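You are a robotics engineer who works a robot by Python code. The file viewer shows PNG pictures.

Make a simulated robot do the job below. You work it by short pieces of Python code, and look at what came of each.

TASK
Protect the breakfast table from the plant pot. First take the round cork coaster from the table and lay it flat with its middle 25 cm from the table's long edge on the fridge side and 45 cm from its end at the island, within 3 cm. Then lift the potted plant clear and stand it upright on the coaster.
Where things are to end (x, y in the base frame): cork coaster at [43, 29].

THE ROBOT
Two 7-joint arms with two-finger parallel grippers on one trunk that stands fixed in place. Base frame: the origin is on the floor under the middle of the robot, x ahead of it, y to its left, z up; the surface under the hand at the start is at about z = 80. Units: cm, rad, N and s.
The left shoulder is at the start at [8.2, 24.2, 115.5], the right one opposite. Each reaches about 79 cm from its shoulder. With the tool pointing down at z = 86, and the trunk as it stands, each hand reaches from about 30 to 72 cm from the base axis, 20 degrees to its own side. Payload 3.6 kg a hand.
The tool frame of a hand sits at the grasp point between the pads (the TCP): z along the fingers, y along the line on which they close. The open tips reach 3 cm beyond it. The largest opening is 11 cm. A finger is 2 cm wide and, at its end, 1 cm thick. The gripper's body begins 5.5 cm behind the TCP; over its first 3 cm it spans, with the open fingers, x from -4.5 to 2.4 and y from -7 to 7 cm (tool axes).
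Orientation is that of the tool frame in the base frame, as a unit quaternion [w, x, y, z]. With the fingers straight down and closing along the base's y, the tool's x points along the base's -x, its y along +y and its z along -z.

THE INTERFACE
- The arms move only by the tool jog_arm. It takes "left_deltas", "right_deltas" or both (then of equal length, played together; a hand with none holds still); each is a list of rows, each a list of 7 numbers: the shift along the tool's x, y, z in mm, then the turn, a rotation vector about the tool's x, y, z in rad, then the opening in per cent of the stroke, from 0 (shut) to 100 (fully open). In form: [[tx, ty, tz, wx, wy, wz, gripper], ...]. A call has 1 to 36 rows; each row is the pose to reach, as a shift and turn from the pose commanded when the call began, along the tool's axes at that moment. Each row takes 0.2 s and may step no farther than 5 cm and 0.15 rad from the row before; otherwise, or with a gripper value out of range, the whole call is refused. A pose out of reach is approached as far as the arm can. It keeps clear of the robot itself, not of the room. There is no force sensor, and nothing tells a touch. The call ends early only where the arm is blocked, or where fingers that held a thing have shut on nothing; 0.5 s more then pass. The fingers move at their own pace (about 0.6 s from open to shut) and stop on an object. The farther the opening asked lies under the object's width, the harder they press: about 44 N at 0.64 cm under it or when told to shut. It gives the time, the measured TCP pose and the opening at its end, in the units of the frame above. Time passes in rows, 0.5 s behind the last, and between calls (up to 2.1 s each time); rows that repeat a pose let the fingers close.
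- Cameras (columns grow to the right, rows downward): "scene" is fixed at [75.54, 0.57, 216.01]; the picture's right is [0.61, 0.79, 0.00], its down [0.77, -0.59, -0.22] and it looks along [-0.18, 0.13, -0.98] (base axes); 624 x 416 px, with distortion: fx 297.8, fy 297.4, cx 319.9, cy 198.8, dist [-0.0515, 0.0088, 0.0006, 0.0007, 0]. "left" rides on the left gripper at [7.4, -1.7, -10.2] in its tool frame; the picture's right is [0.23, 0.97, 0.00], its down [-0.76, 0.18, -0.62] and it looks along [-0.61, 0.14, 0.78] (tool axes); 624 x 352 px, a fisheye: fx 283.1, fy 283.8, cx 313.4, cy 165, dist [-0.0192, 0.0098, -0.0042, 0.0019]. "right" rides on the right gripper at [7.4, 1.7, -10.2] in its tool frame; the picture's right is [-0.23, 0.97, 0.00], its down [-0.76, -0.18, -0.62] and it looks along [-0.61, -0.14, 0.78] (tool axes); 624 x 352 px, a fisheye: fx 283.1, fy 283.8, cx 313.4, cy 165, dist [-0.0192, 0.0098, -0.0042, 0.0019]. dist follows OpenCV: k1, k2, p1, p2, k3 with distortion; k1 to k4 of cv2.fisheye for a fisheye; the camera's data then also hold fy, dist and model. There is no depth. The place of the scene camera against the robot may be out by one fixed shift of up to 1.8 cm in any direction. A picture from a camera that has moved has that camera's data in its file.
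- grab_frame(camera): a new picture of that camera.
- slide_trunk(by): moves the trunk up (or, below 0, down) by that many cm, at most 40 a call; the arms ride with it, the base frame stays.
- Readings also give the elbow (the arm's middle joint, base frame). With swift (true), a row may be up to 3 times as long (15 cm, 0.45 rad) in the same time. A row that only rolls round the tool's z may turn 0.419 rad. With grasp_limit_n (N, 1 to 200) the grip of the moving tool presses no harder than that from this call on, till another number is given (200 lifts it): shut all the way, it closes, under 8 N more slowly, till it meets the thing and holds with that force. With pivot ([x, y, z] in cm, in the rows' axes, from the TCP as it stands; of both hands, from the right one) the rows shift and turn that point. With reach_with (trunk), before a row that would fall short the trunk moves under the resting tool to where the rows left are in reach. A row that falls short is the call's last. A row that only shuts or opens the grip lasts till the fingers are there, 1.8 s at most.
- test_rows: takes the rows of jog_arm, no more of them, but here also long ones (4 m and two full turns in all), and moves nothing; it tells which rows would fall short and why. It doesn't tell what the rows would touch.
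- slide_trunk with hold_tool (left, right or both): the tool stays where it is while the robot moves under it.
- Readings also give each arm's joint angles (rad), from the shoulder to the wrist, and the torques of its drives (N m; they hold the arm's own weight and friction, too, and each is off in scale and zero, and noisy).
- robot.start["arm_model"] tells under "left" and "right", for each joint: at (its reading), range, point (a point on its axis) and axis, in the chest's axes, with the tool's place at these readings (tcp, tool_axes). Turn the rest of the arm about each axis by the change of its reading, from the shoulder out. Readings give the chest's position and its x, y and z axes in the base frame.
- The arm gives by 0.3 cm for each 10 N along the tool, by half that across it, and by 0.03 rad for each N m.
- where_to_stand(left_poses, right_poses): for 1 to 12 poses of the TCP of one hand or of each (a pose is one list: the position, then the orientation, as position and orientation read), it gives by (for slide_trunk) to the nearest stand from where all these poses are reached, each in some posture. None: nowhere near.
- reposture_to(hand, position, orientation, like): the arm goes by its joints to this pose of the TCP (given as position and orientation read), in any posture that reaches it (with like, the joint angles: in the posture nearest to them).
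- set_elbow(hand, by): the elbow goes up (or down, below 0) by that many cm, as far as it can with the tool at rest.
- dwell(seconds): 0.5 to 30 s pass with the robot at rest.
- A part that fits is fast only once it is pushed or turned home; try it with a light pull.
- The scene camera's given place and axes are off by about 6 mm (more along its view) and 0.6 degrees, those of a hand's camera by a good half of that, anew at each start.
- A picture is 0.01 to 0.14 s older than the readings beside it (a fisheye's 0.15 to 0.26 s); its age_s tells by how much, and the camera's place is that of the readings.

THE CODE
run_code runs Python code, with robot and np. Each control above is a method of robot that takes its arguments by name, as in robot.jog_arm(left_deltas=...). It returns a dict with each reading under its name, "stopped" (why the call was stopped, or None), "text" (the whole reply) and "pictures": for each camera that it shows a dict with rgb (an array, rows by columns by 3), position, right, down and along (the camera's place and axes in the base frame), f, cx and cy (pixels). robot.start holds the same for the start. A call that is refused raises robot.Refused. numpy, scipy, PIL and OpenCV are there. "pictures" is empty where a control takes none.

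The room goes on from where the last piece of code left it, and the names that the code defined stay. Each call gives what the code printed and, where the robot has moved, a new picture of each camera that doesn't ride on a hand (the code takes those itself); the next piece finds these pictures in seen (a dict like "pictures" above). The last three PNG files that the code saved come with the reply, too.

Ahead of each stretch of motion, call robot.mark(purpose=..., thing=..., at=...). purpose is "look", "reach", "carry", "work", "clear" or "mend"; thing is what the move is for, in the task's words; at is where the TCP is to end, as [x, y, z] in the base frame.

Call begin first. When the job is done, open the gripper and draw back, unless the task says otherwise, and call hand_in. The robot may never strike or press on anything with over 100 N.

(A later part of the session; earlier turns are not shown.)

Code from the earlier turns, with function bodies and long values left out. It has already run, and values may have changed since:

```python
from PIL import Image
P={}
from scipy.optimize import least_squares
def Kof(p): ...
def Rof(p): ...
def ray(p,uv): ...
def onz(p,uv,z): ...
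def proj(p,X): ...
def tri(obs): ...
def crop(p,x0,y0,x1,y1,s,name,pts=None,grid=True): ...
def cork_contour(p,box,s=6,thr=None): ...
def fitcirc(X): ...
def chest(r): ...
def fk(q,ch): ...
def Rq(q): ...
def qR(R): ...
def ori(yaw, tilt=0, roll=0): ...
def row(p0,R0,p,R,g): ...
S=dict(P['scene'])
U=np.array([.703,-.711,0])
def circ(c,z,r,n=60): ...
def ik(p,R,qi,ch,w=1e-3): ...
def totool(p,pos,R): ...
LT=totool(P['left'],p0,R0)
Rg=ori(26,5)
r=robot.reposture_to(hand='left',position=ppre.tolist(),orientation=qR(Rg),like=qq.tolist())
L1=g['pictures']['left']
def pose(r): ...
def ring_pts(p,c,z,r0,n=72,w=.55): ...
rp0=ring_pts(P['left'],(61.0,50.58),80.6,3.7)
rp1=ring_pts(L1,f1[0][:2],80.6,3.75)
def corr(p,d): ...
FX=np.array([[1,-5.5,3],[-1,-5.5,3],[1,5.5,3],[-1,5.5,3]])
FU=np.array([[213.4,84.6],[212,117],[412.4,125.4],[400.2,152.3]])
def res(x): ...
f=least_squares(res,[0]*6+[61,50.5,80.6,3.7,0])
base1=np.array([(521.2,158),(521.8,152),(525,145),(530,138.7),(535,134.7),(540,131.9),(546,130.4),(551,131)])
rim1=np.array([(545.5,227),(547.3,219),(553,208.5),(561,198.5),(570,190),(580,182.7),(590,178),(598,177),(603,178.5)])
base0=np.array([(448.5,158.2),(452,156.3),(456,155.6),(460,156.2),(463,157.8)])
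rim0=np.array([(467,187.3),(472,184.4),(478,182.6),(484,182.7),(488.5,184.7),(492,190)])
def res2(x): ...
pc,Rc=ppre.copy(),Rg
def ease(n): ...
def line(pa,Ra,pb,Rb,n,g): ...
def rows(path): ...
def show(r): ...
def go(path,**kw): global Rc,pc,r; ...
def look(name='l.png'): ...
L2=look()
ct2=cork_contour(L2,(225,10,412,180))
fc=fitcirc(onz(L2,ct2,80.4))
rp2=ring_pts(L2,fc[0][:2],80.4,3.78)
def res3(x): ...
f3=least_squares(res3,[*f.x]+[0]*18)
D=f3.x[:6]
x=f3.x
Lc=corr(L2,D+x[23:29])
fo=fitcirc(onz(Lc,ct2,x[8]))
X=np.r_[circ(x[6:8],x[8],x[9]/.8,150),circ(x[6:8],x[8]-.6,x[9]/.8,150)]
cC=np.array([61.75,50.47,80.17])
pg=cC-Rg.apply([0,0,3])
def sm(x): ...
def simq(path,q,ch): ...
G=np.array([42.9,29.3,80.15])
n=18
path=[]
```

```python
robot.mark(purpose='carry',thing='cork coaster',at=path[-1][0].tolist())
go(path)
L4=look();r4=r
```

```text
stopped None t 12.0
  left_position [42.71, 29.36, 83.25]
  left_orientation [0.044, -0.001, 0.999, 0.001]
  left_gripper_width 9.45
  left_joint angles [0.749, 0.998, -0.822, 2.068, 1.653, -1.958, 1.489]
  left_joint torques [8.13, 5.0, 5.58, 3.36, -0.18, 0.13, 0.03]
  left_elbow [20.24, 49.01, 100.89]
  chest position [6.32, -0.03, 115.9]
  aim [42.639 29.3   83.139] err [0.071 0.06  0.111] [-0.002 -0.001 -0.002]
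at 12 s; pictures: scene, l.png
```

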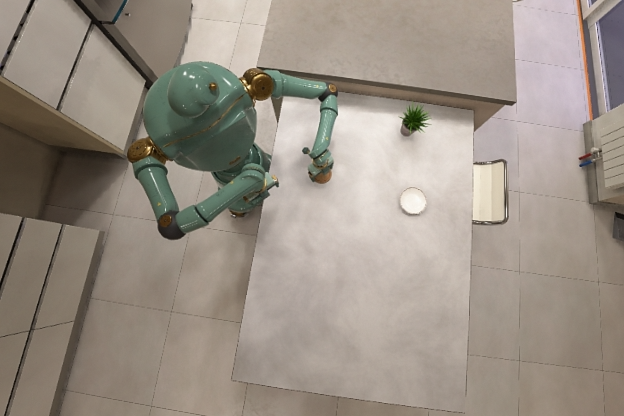

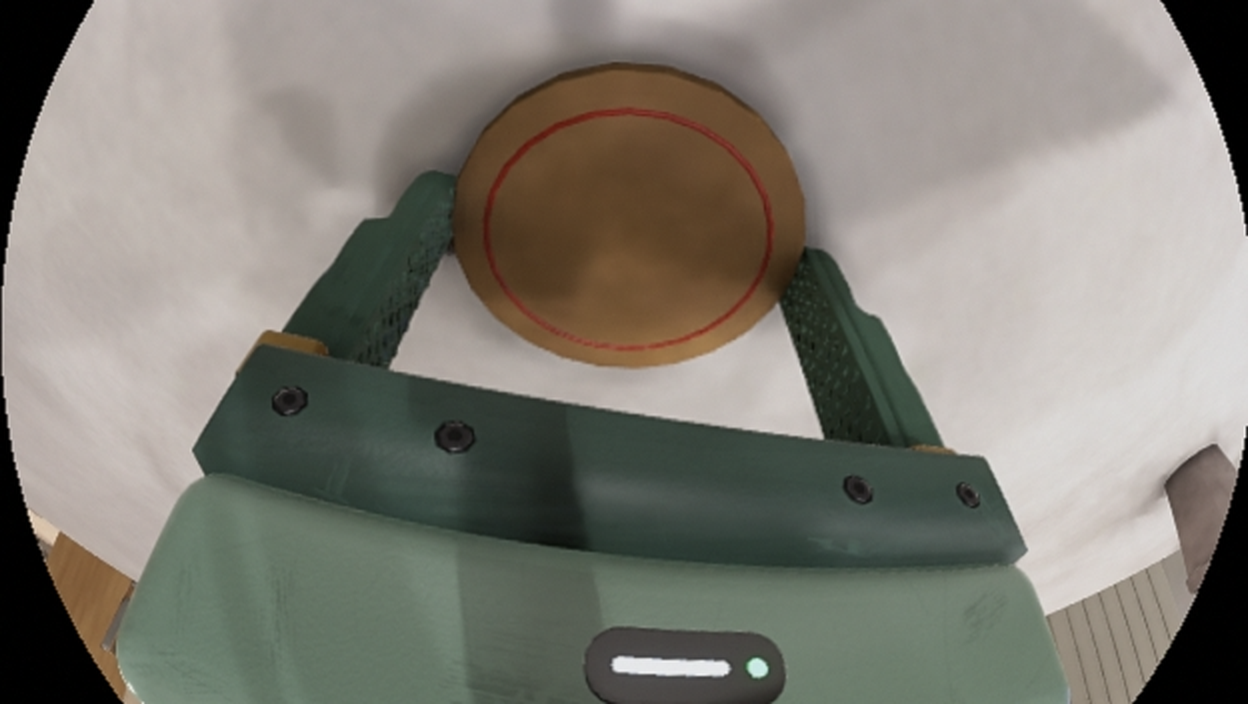

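```python
ZT=79.92
def res4(x):
    return np.r_[res3(x[:29]),(x[9]-3.8)/.02,(x[8]-x[31]-.6)/.05,
      np.concatenate([np.r_[(np.linalg.norm(onz(corr(p,x[:6]+e),b,x[31])[:,:2]-x[29:31],axis=1)-x[32])/.25,(np.linalg.norm(onz(corr(p,x[:6]+e),rm,x[33])[:,:2]-x[29:31],axis=1)-x[34])/.3] for p,b,rm,e in((P['left'],base0,rim0,x[11:17]),(L1,base1,rim1,x[17:23]))])]
f4=least_squares(res4,[*f3.x,50,76.3,80,2.75,88.8,4.1]);print(f4.x[:11],f4.x[29:]);D=f4.x[:6]
POT=np.array([*f4.x[29:31],85.9])
def hv(y): return np.array([np.cos(np.radians(y)),np.sin(np.radians(y)),0])
def to_pot(hd,tilt,n=28):
    Rp=ori(hd,tilt,180);pgr=POT-Rp.apply([0,0,1.0]);pre=pgr-Rp.apply([0,0,11])
    out=[]
    for s in np.arange(1,n+1)/n:
        h=sm((s-.07)/.93);k=.55*h+.45*np.clip((s-.07)/.93,0,1)
        R=ori(hd*k,5+(tilt-5)*k,180*k)
        p=pc+(pre-pc)*h;p[2]+=8*sm(s/.25)*sm((1-s)/.6)
        out.append((p,R,100))
    return out,Rp,pgr,pre
def carry(c0,c1,h0,h1,tilt,n=26,H=7,off=1.0):
    out=[]
    for s in np.arange(1,n+1)/n:
        h=sm((s-.08)/.8);R=ori(h0+(h1-h0)*h,tilt,180)
        c=c0+(c1-c0)*h+[0,0,H*sm(s/.3)*sm((1-s)/.35)]+np.array([1,0,0])*3*np.sin(np.pi*h)
        out.append((c-R.apply([0,0,off]),R,0))
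    return out
qn=np.array(r['left_joint angles']);ch=chest(r)
def rep(path,q,step=4):
    o=simq(path,q,ch)
    for i in list(range(step-1,len(path)-1,step))+[len(path)-1]:
        q_,e,pts=o[i];print('   ',path[i][0].round(1),q_.round(2),round(e,2),'elb',pts[3].round(1),'U',round(pts[3]@U,1),'wr',pts[5].round(1))
    qs=np.array([q]+[a[0] for a in o]);print('    max step',abs(np.diff(qs,axis=0)).max(0))
    return o[-1][0]
for hd,tilt in((60,74),):
    pa,Rp,pgr,pre=to_pot(hd,tilt);print(hd,tilt,robot.test_rows(left_deltas=rows(pa))['text'])
    q1=rep(pa,qn);q2=rep(line(pre,Rp,pgr,Rp,6,100),q1,6)
    for h1 in(10,-15,-40):
        print('  place',h1);rep(carry(POT,np.array([42.95,29.35,86.5]),hd,h1,tilt),q2,5)
```

```text
[-0.19   0.201  0.038 -0.002 -0.     0.004 61.857 50.513 80.549  3.774  0.004] [50.42  76.471 79.94   2.92  88.762  4.232]
60 74 every row is in reach
    [42.7 29.9 88.1] [ 0.82  1.07 -0.79  2.16  1.76 -2.02  1.46] 0.0 elb [ 20.   50.5 103.4] U -21.8 wr [ 40.   29.8 106.9]
    [42.9 34.4 92. ] [ 0.75  1.25 -0.65  2.26  1.66 -1.87  1.07] 0.0 elb [ 16.5  53.1 107.1] U -26.2 wr [ 37.3  33.3 110.1]
    [43.3 41.6 93.1] [ 0.59  1.53 -0.63  2.28  1.34 -1.46  0.53] 0.0 elb [ 11.6  55.2 113.9] U -31.1 wr [ 34.6  38.2 109.6]
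    [43.8 50.1 92.9] [ 0.51  1.71 -0.75  2.21  0.92 -1.18  0.17] 0.0 elb [  9.4  55.3 118.5] U -32.7 wr [ 32.9  43.  106.8]
    [44.2 58.1 91.6] [ 0.43  1.69 -0.81  2.04  0.57 -1.19 -0.1 ] 0.0 elb [  9.8  55.4 117.5] U -32.5 wr [ 32.9  47.1 102.2]
    [44.5 64.1 90. ] [ 0.39  1.56 -0.82  1.84  0.38 -1.32 -0.41] 0.0 elb [ 10.7  55.3 113.5] U -31.8 wr [34.2 50.  97.4]
    [44.7 66.5 89.2] [ 0.42  1.44 -0.84  1.72  0.3  -1.46 -0.65] 0.0 elb [ 11.6  54.8 110.2] U -30.8 wr [35.5 50.7 94.4]
    max step [0.047 0.076 0.037 0.051 0.109 0.11  0.14 ]
    [49.9 75.6 86.2] [ 0.66  1.2  -0.87  1.11  0.06 -0.96 -0.95] 0.0 elb [ 16.1  52.4 104.5] U -25.9 wr [40.8 59.8 91.4]
    max step [0.065 0.065 0.013 0.157 0.061 0.125 0.075]
  place 10
    [50.  73.1 91.1] [ 0.63  1.34 -0.85  1.37  0.2  -1.07 -0.97] 0.0 elb [ 14.   54.  108.2] U -28.6 wr [40.1 57.8 96.4]
    [49.9 60.5 93.4] [ 0.56  1.48 -0.88  1.85  0.21 -1.27 -0.85] 0.0 elb [ 11.8  55.  111.6] U -30.8 wr [36.7 47.9 98.6]
    [47.  44.1 93.6] [ 0.49  1.45 -0.93  2.28  0.11 -1.49 -0.84] 0.0 elb [ 11.8  54.8 110.3] U -30.7 wr [30.6 36.1 98.8]
    [42.9 31.6 91.9] [ 0.43  1.25 -1.05  2.47 -0.06 -1.64 -0.96] 0.0 elb [ 12.8  52.9 104. ] U -28.6 wr [25.1 27.6 97.1]
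    [42.  29.2 87. ] [ 0.39  1.14 -1.14  2.36 -0.24 -1.6  -0.94] 0.0 elb [ 12.7  51.3 100.6] U -27.5 wr [24.  26.  92.2]
    [42.  29.2 86.8] [ 0.39  1.13 -1.15  2.36 -0.25 -1.59 -0.94] 0.0 elb [ 12.7  51.2 100.5] U -27.5 wr [24. 26. 92.]
    max step [0.017 0.049 0.033 0.101 0.053 0.045 0.03 ]
  place -15
    [50.  73.1 91.1] [ 0.63  1.36 -0.86  1.37  0.18 -1.04 -0.97] 0.0 elb [ 13.8  54.1 108.5] U -28.8 wr [39.8 58.  96.4]
    [49.8 60.6 93.4] [ 0.53  1.56 -0.92  1.85  0.05 -1.06 -0.82] 0.0 elb [ 10.8  55.3 113.7] U -31.7 wr [34.9 50.  98.6]
    [46.9 44.4 93.6] [ 0.46  1.63 -0.99  2.23 -0.28 -1.01 -0.77] 0.0 elb [  9.9  55.4 115.6] U -32.4 wr [28.9 41.5 98.8]
    [42.9 32.  91.9] [ 0.4   1.54 -1.05  2.39 -0.54 -0.93 -0.9 ] 0.0 elb [ 10.4  55.2 112.5] U -31.9 wr [25.  35.5 97.1]
    [42.  29.6 87. ] [ 0.35  1.4  -1.11  2.29 -0.72 -0.89 -0.89] 0.0 elb [ 10.9  54.4 108.1] U -31.1 wr [24.4 34.3 92.2]
    [42.  29.6 86.8] [ 0.34  1.39 -1.11  2.28 -0.73 -0.89 -0.89] 0.0 elb [ 10.9  54.4 107.9] U -31.0 wr [24.4 34.3 92. ]
    max step [0.021 0.054 0.017 0.102 0.068 0.023 0.036]
  place -40
    [50.  73.2 91.1] [ 0.62  1.37 -0.86  1.38  0.16 -1.01 -0.96] 0.0 elb [ 13.6  54.2 108.8] U -29.0 wr [39.4 58.3 96.4]
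    [49.7 60.7 93.4] [ 0.51  1.62 -0.95  1.82 -0.17 -0.85 -0.74] 0.0 elb [ 10.1  55.4 115.3] U -32.3 wr [33.5 52.3 98.6]
    [46.9 44.6 93.6] [ 0.48  1.72 -1.05  2.09 -0.91 -0.63 -0.42] 0.0 elb [  8.9  55.3 118.1] U -33.1 wr [28.9 47.1 98.8]
    [43.  32.4 91.9] [ 0.44  1.64 -1.04  2.18 -1.61 -0.45 -0.13] 0.0 elb [  9.8  55.4 115.6] U -32.5 wr [28.  42.8 97.1]
    [42.2 30.  87. ] [ 0.41  1.49 -1.07  2.08 -1.87 -0.44 -0.02] 0.0 elb [ 10.7  55.  111.1] U -31.6 wr [28.2 41.7 92.2]
    [42.2 30.  86.8] [ 0.4   1.49 -1.07  2.08 -1.87 -0.44 -0.02] 0.0 elb [ 10.8  55.  110.9] U -31.5 wr [28.2 41.7 92. ]
    max step [0.024 0.063 0.025 0.102 0.158 0.046 0.065]
at 12 s; pictures: scene
```

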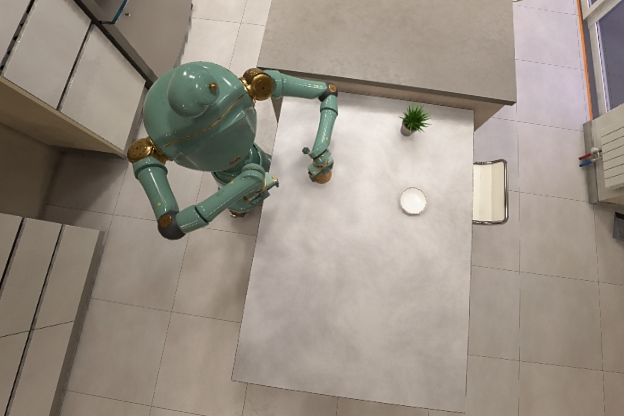

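```python
robot.mark(purpose='clear',thing='cork coaster',at=pc.tolist())
go([(pc,Rc,100)])
HD,TL=60,74
pa,Rp,pgr,pre=to_pot(HD,TL,n=28)
Rs=[Rc]+[a[1] for a in pa];print(max((a.inv()*b).magnitude() for a,b in zip(Rs,Rs[1:])))
assert r['left_gripper_width']>10.7
robot.mark(purpose='reach',thing='potted plant',at=pgr.tolist())
go(pa)
L5=look();r5=r
```

```text
stopped None t 12.6
  left_position [42.65, 29.33, 83.01]
  left_orientation [0.043, 0.0, 0.999, 0.0]
  left_gripper_width 10.95
  left_joint angles [0.747, 0.997, -0.822, 2.065, 1.649, -1.955, 1.485]
  left_joint torques [8.94, 5.53, 6.12, 3.0, -0.12, 0.03, -0.03]
  left_elbow [19.77, 49.48, 101.07]
  chest position [6.34, -0.02, 115.89]
  aim [42.639 29.3   83.139] err [ 0.011  0.03  -0.129] [0.    0.001 0.   ]
0.1351185450102288
stopped None t 18.5
  left_position [44.6, 66.39, 89.2]
  left_orientation [-0.3, 0.693, 0.399, 0.52]
  left_gripper_width 10.95
  left_joint angles [0.368, 1.442, -0.778, 1.728, 0.3, -1.457, -0.661]
  left_joint torques [5.89, 13.44, 6.29, 0.36, -0.71, -0.57, -0.06]
  left_elbow [11.27, 54.88, 110.42]
  chest position [6.36, -0.01, 115.89]
  aim [44.653 66.481 89.208] err [-0.053 -0.091 -0.008] [-0.001 -0.004  0.001]
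at 19 s; pictures: scene, l.png
```

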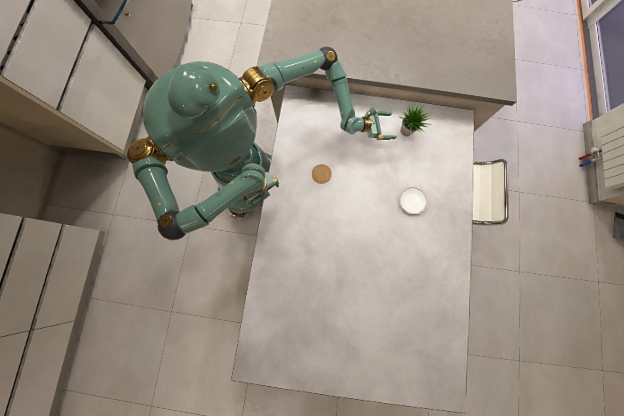

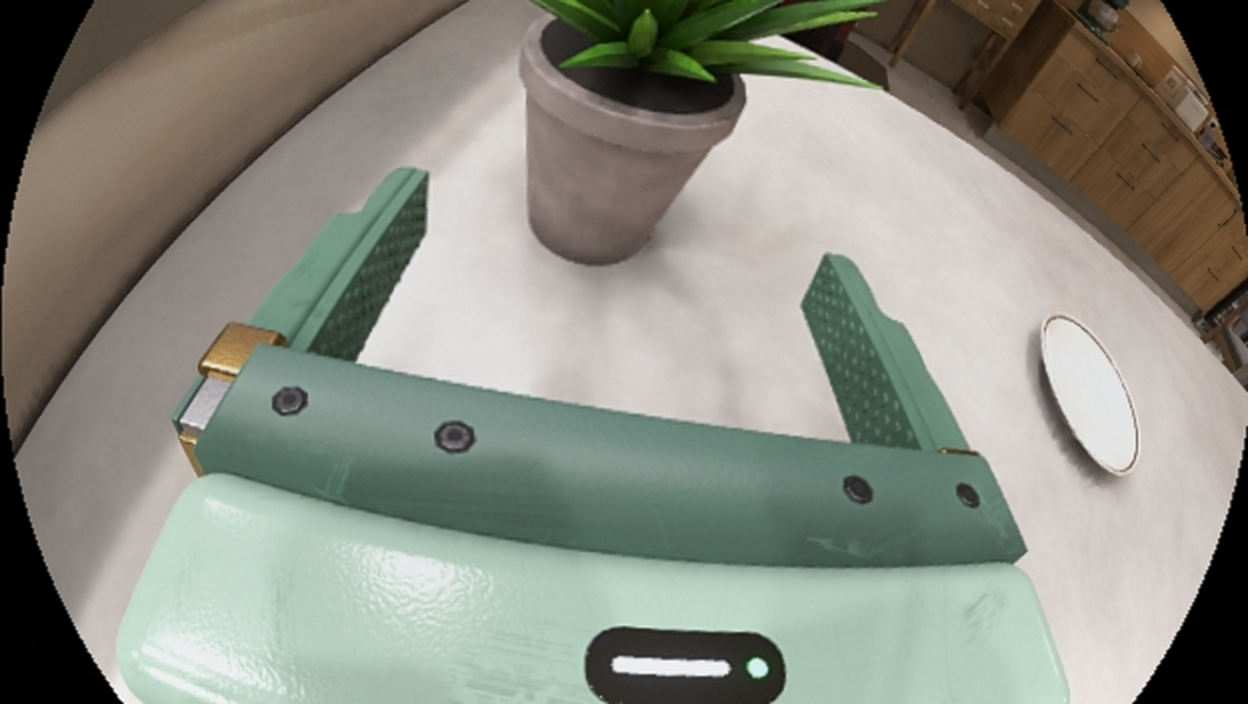

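```python
x=f4.x;Lc=corr(L5,D)
X=np.r_[circ(x[29:31],x[31],x[32]),circ(x[29:31],x[33],x[34]),circ(x[29:31],x[33]-1.3,x[34])]
crop(L5,245,0,390,145,8,'a.png',proj(Lc,X))
sc=seen['scene'];cs=fitcirc(onz(sc,cork_contour(sc,(305,158,337,190)),80.55))[0]
print(cs,'corrected',cs[:2]+np.array([61.86,50.51])-[60.51,48.38])
crop(sc,330,90,440,150,10,'b.png',proj(S,[L5['position'],r['left_position']]))
```

```text
[41.617 27.333  4.649] corrected [42.967 29.463]
at 19 s; pictures: a.png, b.png
```

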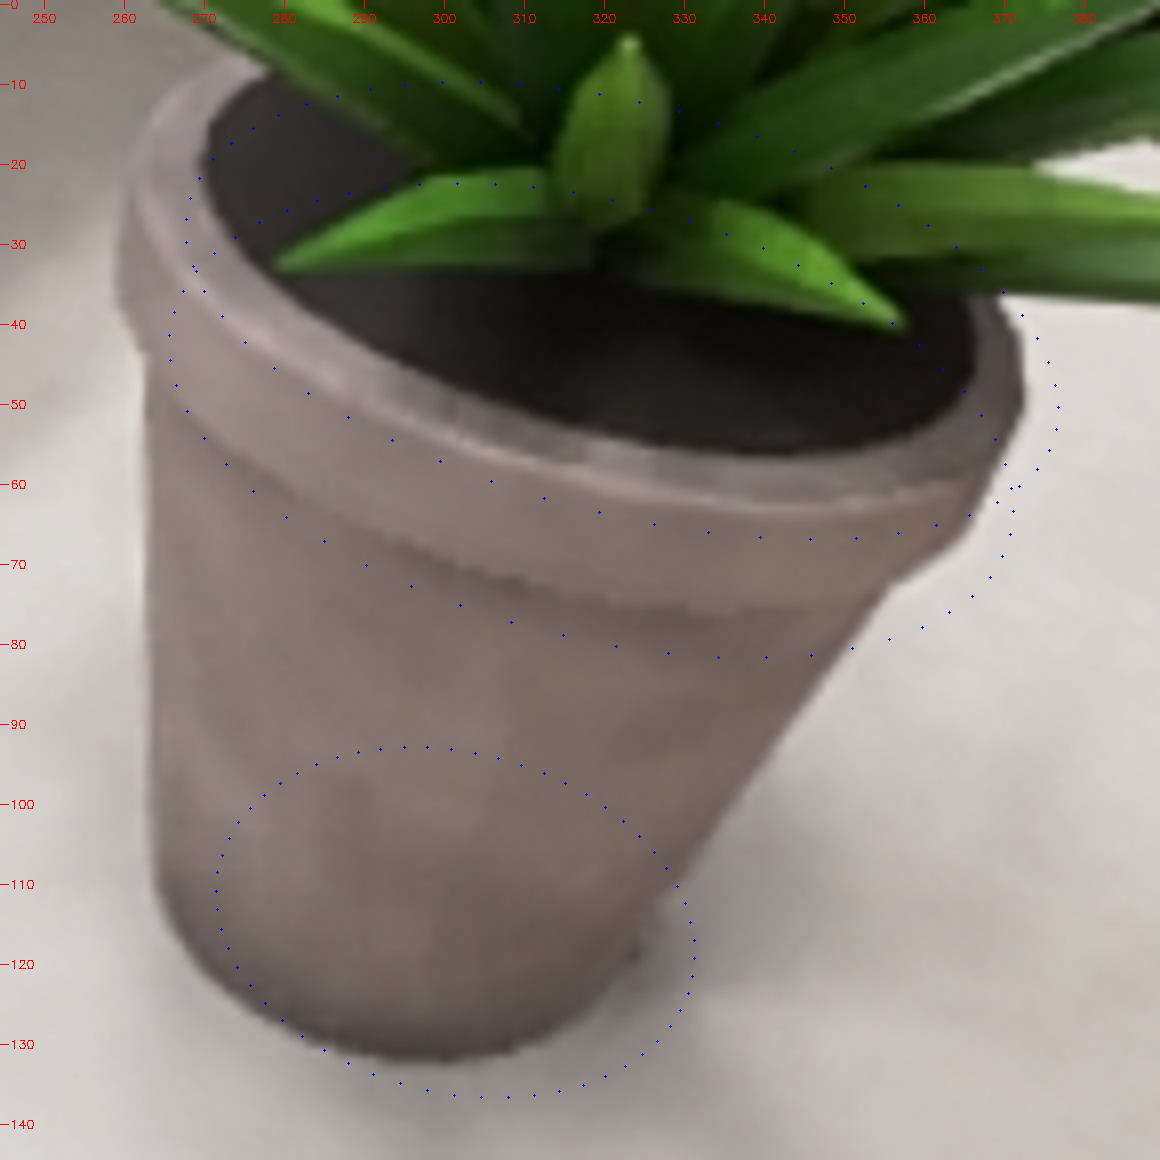

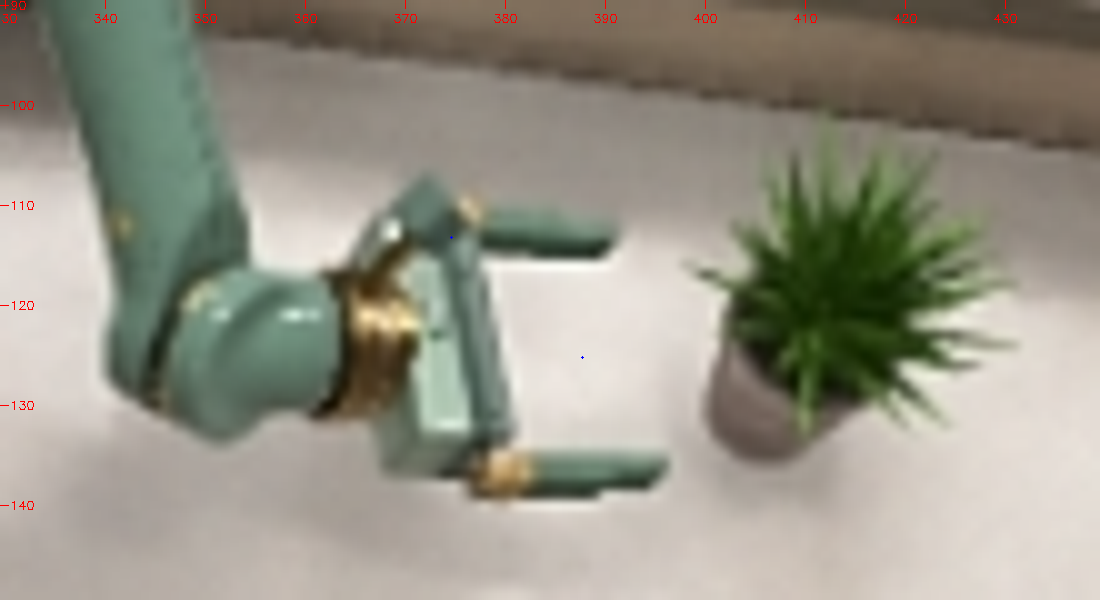

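```python
base5=np.array([(264,111),(268,118.8),(276,126),(287,130.8),(298,132.2),(309,130.7),(318,126.3),(323,121)])
rim5=np.array([(261,22),(263,14.5),(268,9.3),(263,30),(270,38.5),(281,46.7),(295,54),(310,59),(328,62.3),(345,63.3),(358,61.3),(368,56.5),(372.5,49),(371.5,41)])
low5=np.array([(259,35),(262,44),(283,62.5),(298,68.7),(315,73.5),(335,76),(350,74.5),(362,69)])
def res5(x):
    o=[res3(x[:29]),[(x[9]-3.8)/.02,(x[8]-x[31]-.6)/.05],x[35:38]/.08,x[38:41]/.002]
    for p,b,rm,e,s in((P['left'],base0,rim0,x[11:17],.5),(L1,base1,rim1,x[17:23],.4),(L5,base5,rim5,x[35:41],.08)):
        pc_=corr(p,x[:6]+e)
        o+=[(np.linalg.norm(onz(pc_,b,x[31])[:,:2]-x[29:31],axis=1)-x[32])/s,(np.linalg.norm(onz(pc_,rm,x[33])[:,:2]-x[29:31],axis=1)-x[34])/s]
    o.append((np.linalg.norm(onz(pc_,low5,x[41])[:,:2]-x[29:31],axis=1)-x[34])/.15)
    return np.concatenate(o)
f5=least_squares(res5,[*f4.x,0,0,0,0,0,0,87.5]);x=f5.x;print(x[:11],x[29:],f5.cost)
Lc=corr(L5,x[:6]+x[35:41]);X=np.r_[circ(x[29:31],x[31],x[32]),circ(x[29:31],x[33],x[34]),circ(x[29:31],x[41],x[34])]
crop(L5,245,0,390,145,7,'a.png',proj(Lc,X));L1c=corr(L1,x[:6]);L0c=corr(P['left'],x[:6])
crop(L1,505,120,624,320,5,'b.png',proj(L1c,X))
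for obs in ([(Lc,(357.5,40)),(L1c,(578.5,231))],[(Lc,(323,4.5)),(L0c,(491,191))],[(Lc,(279,32.5)),(L0c,(514,185))],[(Lc,(357.5,40)),(L0c,(475,185))],[(Lc,(441,43.5)),(L1c,(546,243.5))]):
    T,e=tri(obs);print(T,e,np.linalg.norm(T[:2]-x[29:31]),Rp.inv().apply(T-np.array([*x[29:31],86])))
```

```text
[-0.276  0.189  0.031 -0.005  0.006 -0.    61.875 50.615 80.565  3.782 -0.02 ] [50.147 76.791 79.952  2.935 88.864  4.387  0.053  0.065  0.036 -0.002  0.004 -0.002 87.777] 62.99375503947859
[51.31  73.424 91.218] [array([  6.6, -14.9]), array([ -1.5, -12. ])] 3.562434752026698 [ 4.372  2.691 -3.682]
[43.895 70.673 94.781] [array([-38.1, -17.5]), array([-11.6,   4.4])] 8.747772818579826 [  6.119  -2.355 -10.519]
[ 56.767 102.744  73.904] [array([-14.1,  -5. ]), array([-8.7,  4.4])] 26.78370311224508 [-4.52  -7.243 28.121]
[39.659 62.704 98.706] [array([-111.7, -136.6]), array([-12.4,  -2.1])] 17.562935370929285 [  7.405  -2.039 -20.271]
[55.055 69.957 92.486] [array([ 0.9, -2.3]), array([-0.4, -1.9])] 8.41377098982249 [ 5.28   7.668 -5.118]
at 19 s; pictures: a.png, b.png
```

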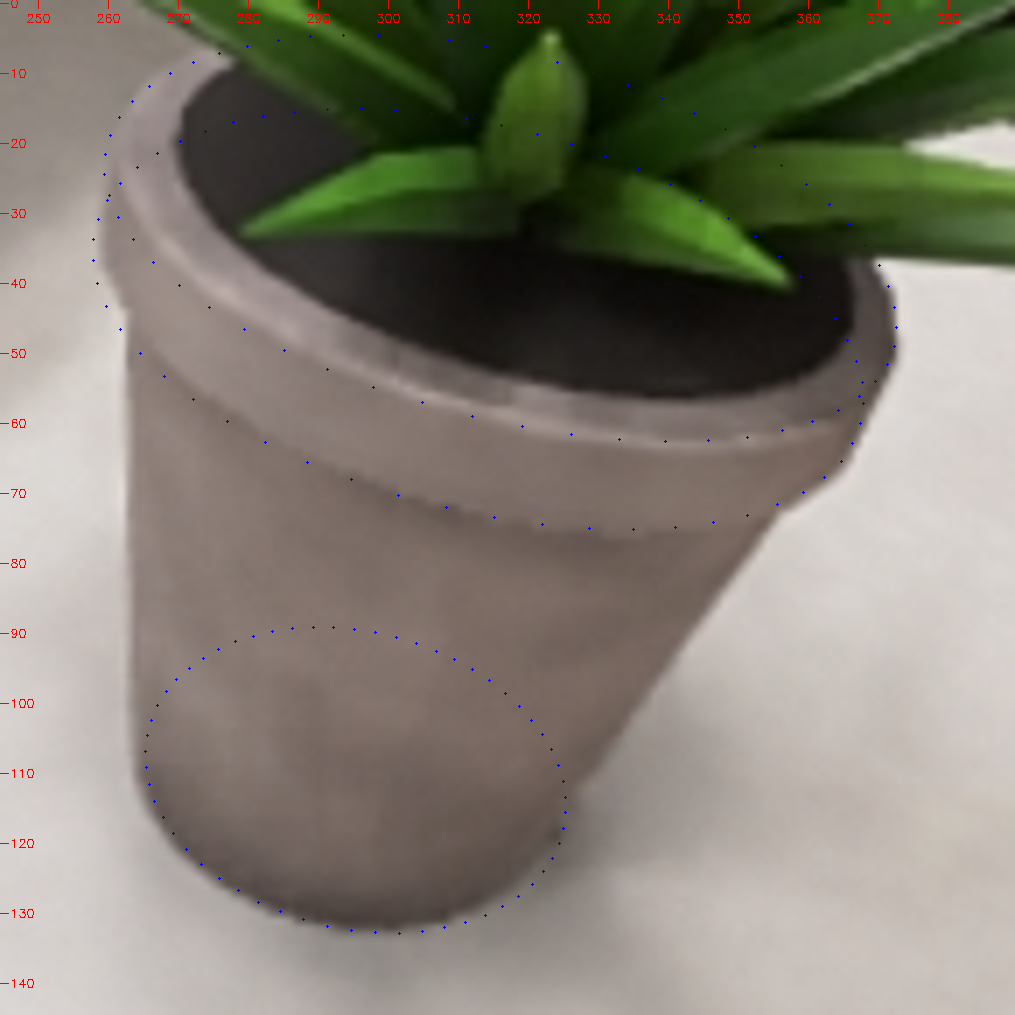

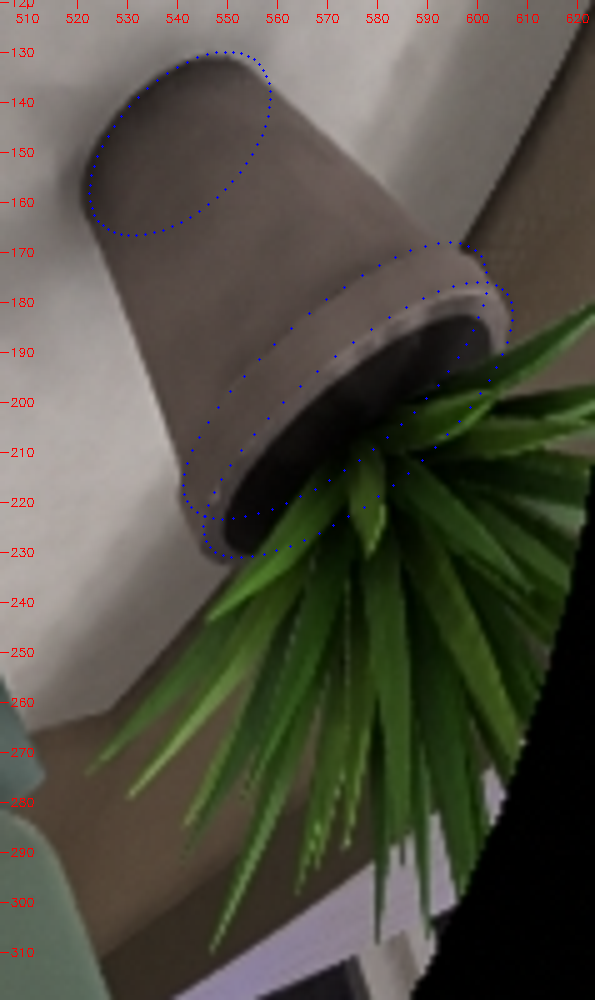

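```python
D=x[:6].copy();POT=np.array([50.15,76.8,86.0]);TL=78;OFF=1.2
Rp=ori(HD,TL,180);pgr=POT-Rp.apply([0,0,OFF])
pa=line(pc,Rc,pgr,Rp,8,100)
t=robot.test_rows(left_deltas=rows(pa))['text'];print(t);assert 'every row' in t
robot.mark(purpose='reach',thing='potted plant',at=pgr.tolist())
go(pa+[(pgr,Rp,0)],grasp_limit_n=30)
L6=look();r6=r
```

```text
every row is in reach
stopped None t 21.8
  left_position [49.65, 75.74, 86.13]
  left_orientation [-0.313, 0.675, 0.387, 0.545]
  left_gripper_width 7.83
  left_joint angles [0.592, 1.175, -0.805, 1.107, -0.061, -0.984, -0.871]
  left_joint torques [8.48, 12.74, 5.44, 0.11, -0.54, -0.35, 0.03]
  left_elbow [15.82, 52.25, 103.82]
  chest position [6.33, -0.02, 115.89]
  aim [49.563 75.783 86.249] err [ 0.087 -0.043 -0.119] [-0.005 -0.002  0.002]
at 22 s; pictures: scene, l.png
```

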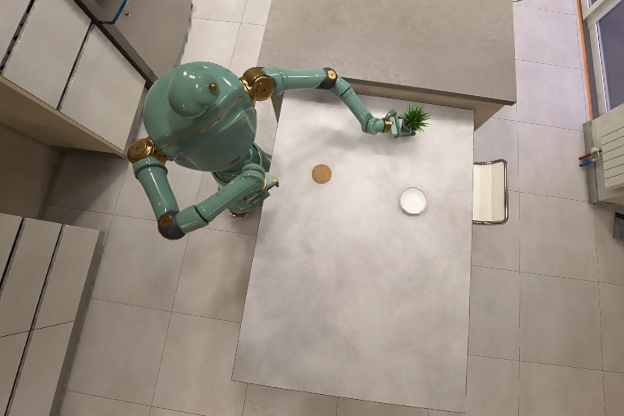

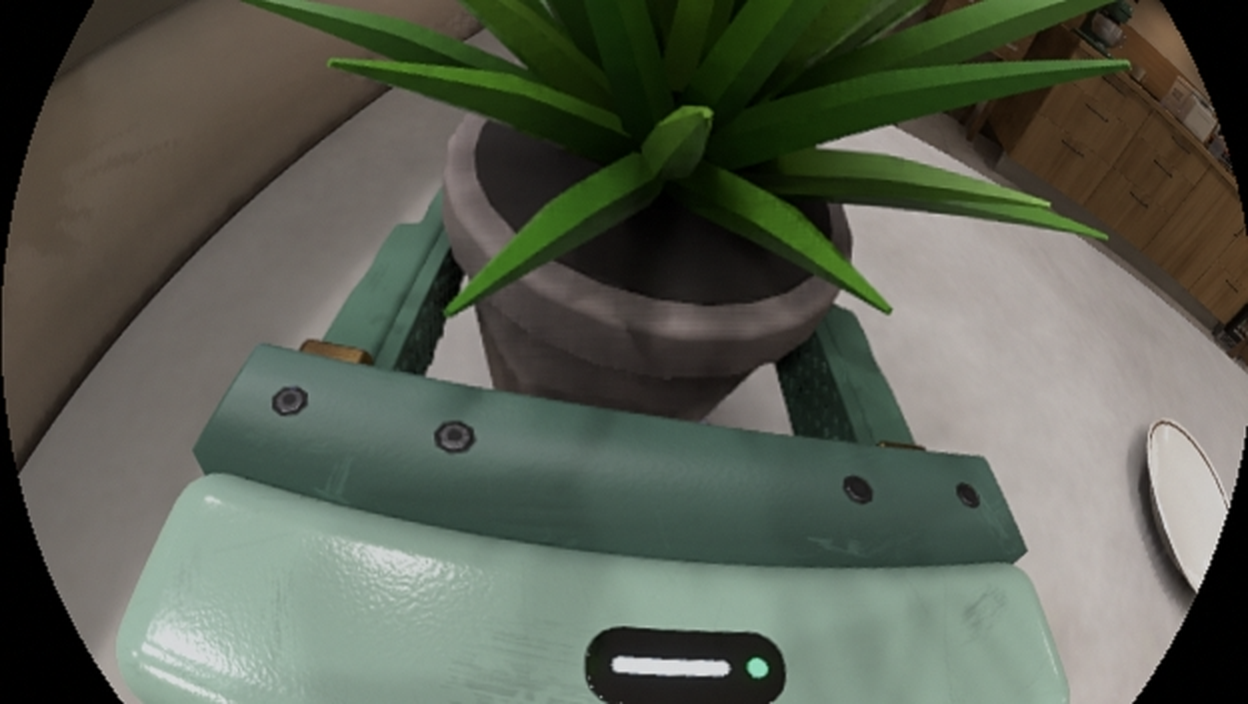

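```python
x=f5.x;Xp=np.r_[circ(x[29:31],x[33],x[34],120),circ(x[29:31],x[41],x[34],120)]
crop(L6,200,30,460,220,5,'a.png',proj(corr(L6,D),Xp))
GP=np.array([42.95,29.4,86.6]);qn=np.array(r['left_joint angles']);ch=chest(r)
def carry2(h1,n=26,H=7,end=2.5):
    out=[]
    for s in np.arange(1,n+1)/n:
        h=sm((s-.1)/.84);R=ori(HD+(h1-HD)*h,TL,180)
        c=POT+(GP-POT)*h+[0,0,H*sm(s/.28)-(H-end)*sm((s-.68)/.32)]+np.array([1,0,0])*3*np.sin(np.pi*h)
        out.append((c-R.apply([0,0,OFF]),R,0))
    return out
for h1 in(-20,-30):
    pa=carry2(h1);pe,Re=pa[-1][0]-[0,0,2.5],pa[-1][1]
    wd=[(pe,Re,0)]+line(pe,Re,pe-Re.apply([0,0,11])+[0,0,1],Re,6,100)
    print(h1,robot.test_rows(left_deltas=rows(pa+wd))['text']);q1=rep(pa,qn,5);rep(wd,q1,3)
```

```text
-20 every row is in reach
    [49.6 74.2 91.6] [ 0.56  1.33 -0.78  1.34  0.08 -1.06 -0.91] 0.0 elb [ 13.7  54.  107.7] U -28.8 wr [39.6 58.6 95.6]
    [49.5 63.4 93.4] [ 0.44  1.54 -0.84  1.77 -0.04 -1.08 -0.73] 0.0 elb [ 10.9  55.2 113. ] U -31.6 wr [35.  51.8 97.3]
    [47.5 48.1 93.6] [ 0.36  1.65 -0.93  2.13 -0.4  -1.03 -0.61] 0.0 elb [ 10.   55.4 115.9] U -32.4 wr [29.3 44.2 97.5]
    [43.6 34.7 92.9] [ 0.3   1.61 -0.97  2.33 -0.74 -0.91 -0.68] 0.0 elb [ 10.   55.4 114.6] U -32.3 wr [25.3 38.4 96.9]
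    [41.8 29.8 89.5] [ 0.27  1.48 -1.01  2.3  -0.92 -0.82 -0.74] 0.0 elb [ 10.3  55.  110.4] U -31.8 wr [24.4 36.2 93.5]
    [41.8 29.8 89.3] [ 0.27  1.47 -1.01  2.3  -0.93 -0.82 -0.73] 0.0 elb [ 10.3  54.9 110.2] U -31.8 wr [24.4 36.2 93.3]
    max step [0.027 0.053 0.018 0.09  0.078 0.029 0.044]
    [39.3 30.7 87.7] [ 0.2   1.5  -1.06  2.28 -1.05 -0.91 -0.6 ] 0.0 elb [  9.8  55.1 110.8] U -32.3 wr [21.9 37.1 91.6]
    [32.4 33.2 89.9] [ 0.09  1.72 -1.22  2.39 -1.18 -1.19 -0.35] 0.0 elb [  9.4  55.4 117.5] U -32.8 wr [15.  39.6 93.9]
    [31.7 33.5 90.1] [ 0.08  1.74 -1.24  2.4  -1.2  -1.22 -0.32] 0.0 elb [  9.4  55.3 118. ] U -32.7 wr [14.3 39.8 94.1]
    max step [0.044 0.087 0.061 0.074 0.074 0.107 0.099]
-30 every row is in reach
    [49.6 74.2 91.6] [ 0.56  1.34 -0.78  1.34  0.08 -1.05 -0.91] 0.0 elb [ 13.6  54.  107.8] U -28.8 wr [39.5 58.6 95.6]
    [49.5 63.5 93.4] [ 0.43  1.56 -0.86  1.76 -0.1  -1.02 -0.7 ] 0.0 elb [ 10.7  55.3 113.6] U -31.8 wr [34.5 52.5 97.3]
    [47.5 48.2 93.6] [ 0.36  1.68 -0.95  2.09 -0.6  -0.9  -0.5 ] 0.0 elb [  9.7  55.4 117.1] U -32.6 wr [29.  46.3 97.5]
    [43.6 34.9 92.9] [ 0.31  1.66 -0.97  2.25 -1.07 -0.73 -0.45] 0.0 elb [  9.8  55.4 116.2] U -32.5 wr [26.2 41.3 96.9]
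    [41.9 30.  89.5] [ 0.28  1.53 -0.99  2.22 -1.31 -0.63 -0.45] 0.0 elb [ 10.2  55.2 111.9] U -32.0 wr [25.8 39.3 93.5]
    [41.9 30.  89.3] [ 0.28  1.52 -0.99  2.21 -1.32 -0.63 -0.45] 0.0 elb [ 10.2  55.2 111.8] U -32.0 wr [25.8 39.3 93.3]
    max step [0.029 0.056 0.021 0.09  0.107 0.037 0.052]
    [39.6 31.3 87.7] [ 0.22  1.55 -1.05  2.18 -1.42 -0.74 -0.32] 0.0 elb [  9.9  55.3 112.5] U -32.4 wr [23.5 40.6 91.6]
    [33.2 35.  89.9] [ 0.15  1.78 -1.21  2.26 -1.49 -1.06 -0.08] 0.0 elb [  9.4  55.2 119.5] U -32.7 wr [17.1 44.3 93.9]
    [32.6 35.4 90.1] [ 0.14  1.8  -1.23  2.26 -1.5  -1.09 -0.06] 0.0 elb [  9.4  55.1 120.1] U -32.6 wr [16.5 44.7 94.1]
    max step [0.034 0.093 0.063 0.071 0.072 0.119 0.093]
at 22 s; pictures: scene, a.png
```

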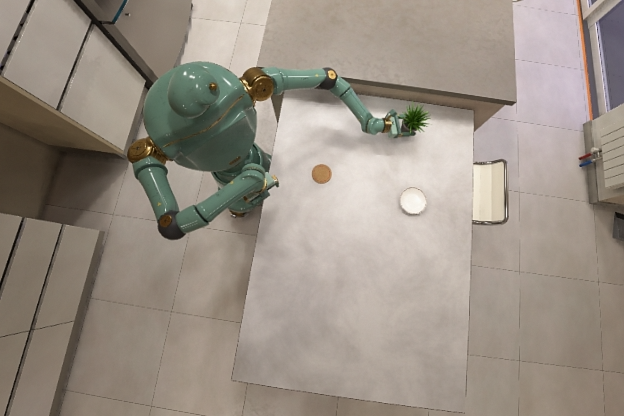

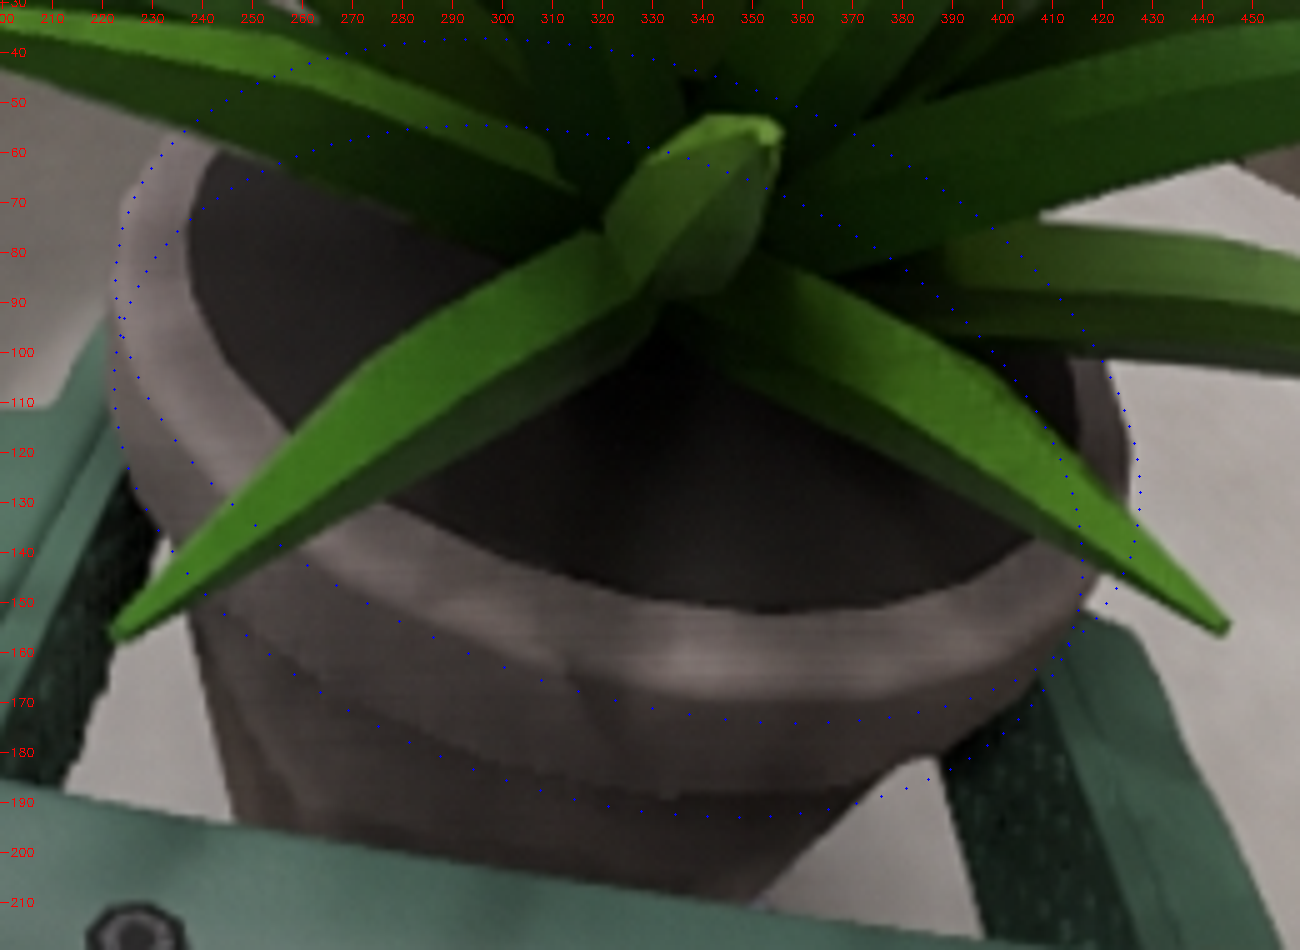

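```python
pa=carry2(-20)
robot.mark(purpose='carry',thing='potted plant',at=(pa[-1][0]-[0,0,2.5]).tolist())
go(pa)
L7=look();r7=r
Rr=robot.grab_frame(camera='right')['pictures']['right']
Image.fromarray(Rr['rgb']).resize((1248,704),Image.LANCZOS).save('r.png')
sc=robot.grab_frame(camera='scene')['pictures']['scene'];crop(sc,270,120,360,205,10,'s.png')
```

```text
stopped None t 27.3
  left_position [41.91, 29.93, 89.33]
  left_orientation [0.109, 0.766, -0.136, 0.619]
  left_gripper_width 7.83
  left_joint angles [0.211, 1.471, -0.949, 2.299, -0.922, -0.808, -0.749]
  left_joint torques [5.6, 9.02, 5.75, 4.28, -0.7, -0.9, -0.01]
  left_elbow [10.15, 55.08, 110.13]
  chest position [6.36, -0.01, 115.89]
  aim [41.847 29.801 89.349] err [ 0.063  0.129 -0.019] [-0.001 -0.002  0.002]
at 27 s; pictures: scene, l.png, r.png, s.png
```

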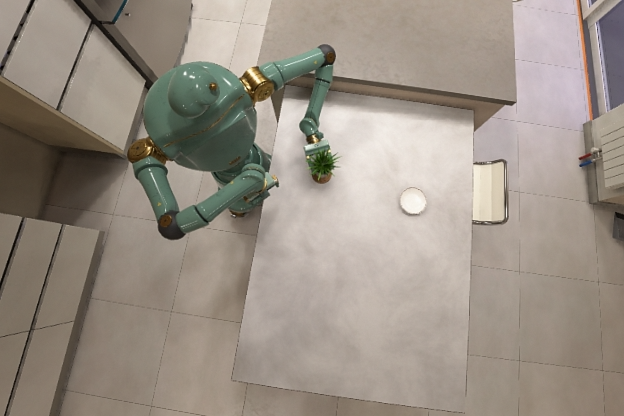

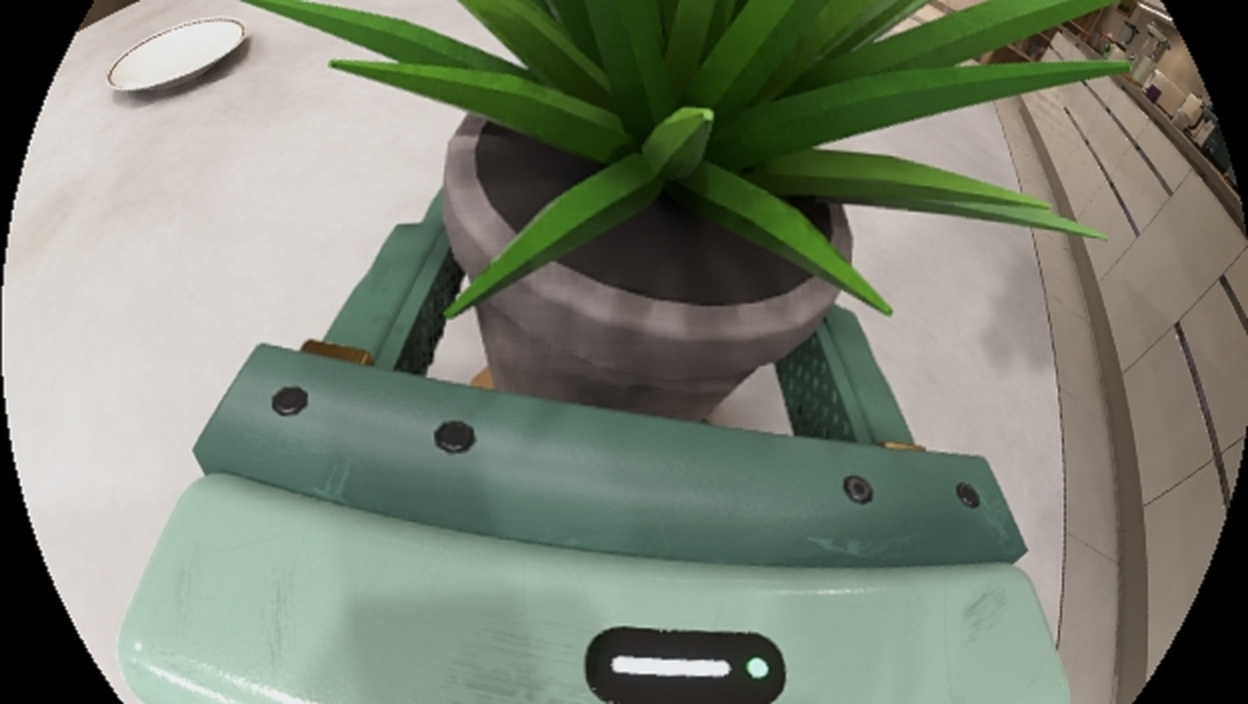

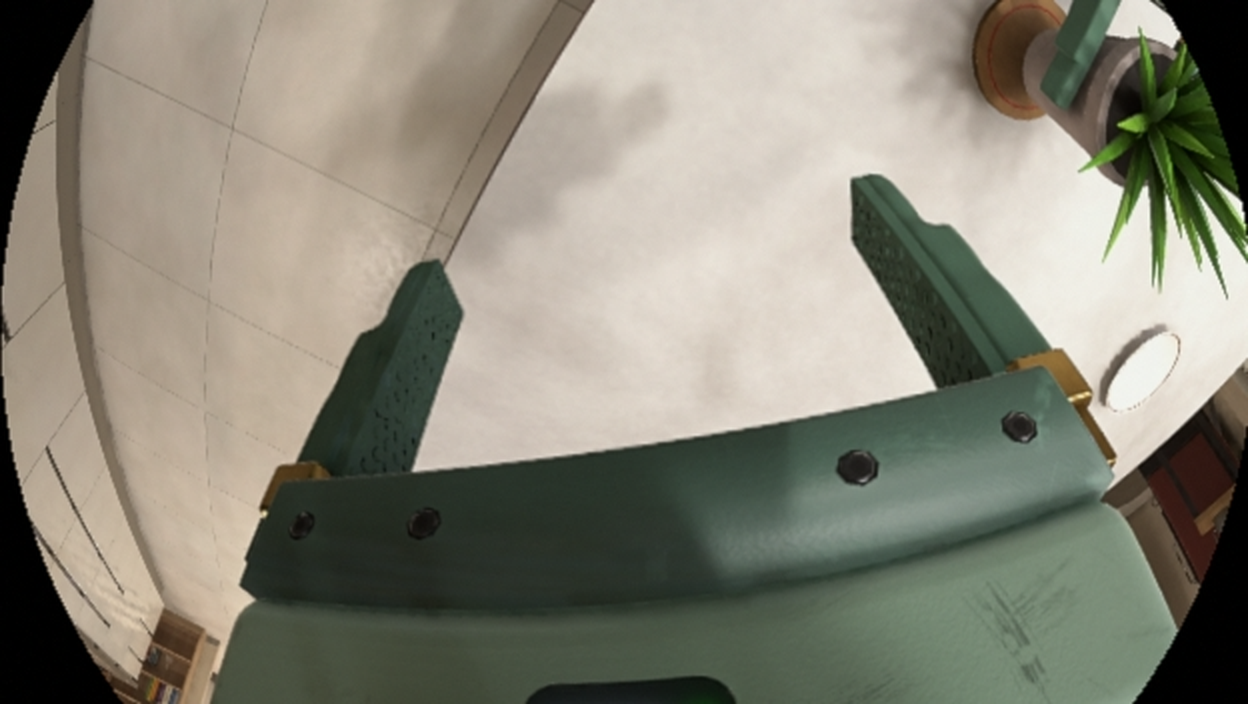

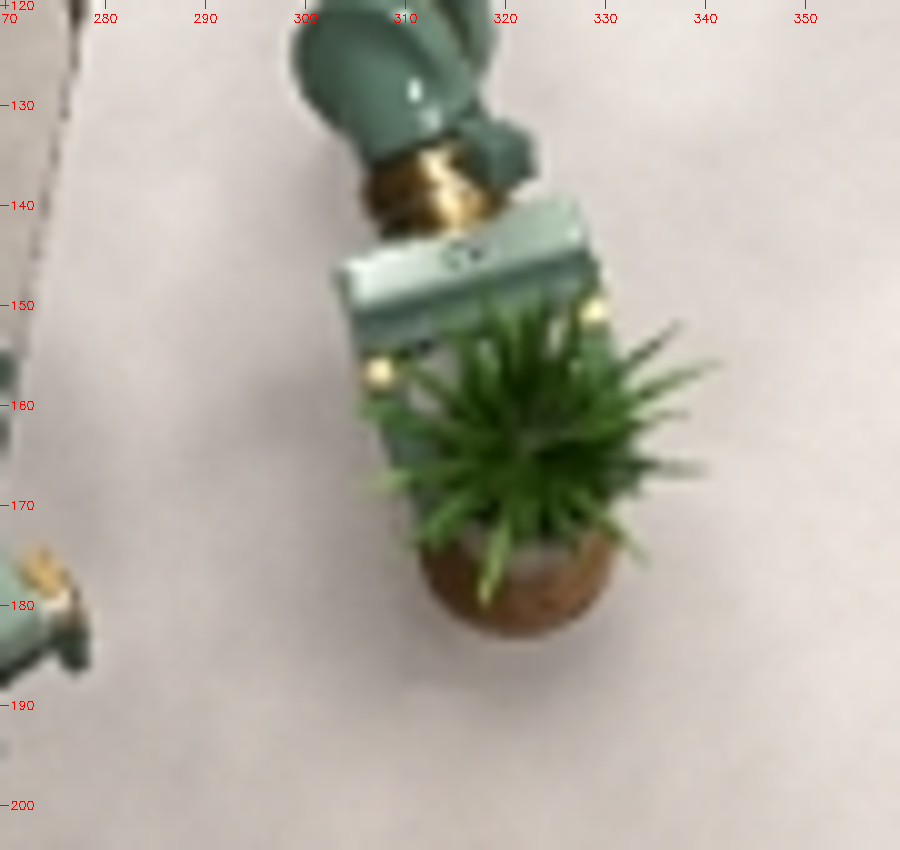

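```python
pe=pc+[-.15,-.05,-2.68]
robot.mark(purpose='carry',thing='potted plant',at=pe.tolist())
go(line(pc,Rc,pe,Rc,5,0))
L8=look()
Rr=robot.grab_frame(camera='right')['pictures']['right'];crop(Rr,470,0,624,130,7,'r.png')
```

```text
stopped None t 28.6
  left_position [41.64, 29.68, 86.89]
  left_orientation [0.108, 0.766, -0.136, 0.619]
  left_gripper_width 7.83
  left_joint angles [0.188, 1.401, -0.969, 2.227, -1.005, -0.806, -0.723]
  left_joint torques [3.87, 8.56, 4.28, 3.86, -0.48, -0.6, 0.02]
  left_elbow [10.05, 54.4, 107.87]
  chest position [6.34, -0.01, 115.9]
  aim [41.697 29.751 86.669] err [-0.057 -0.071  0.221] [ 0.001 -0.003  0.003]
at 29 s; pictures: scene, l.png, r.png
```

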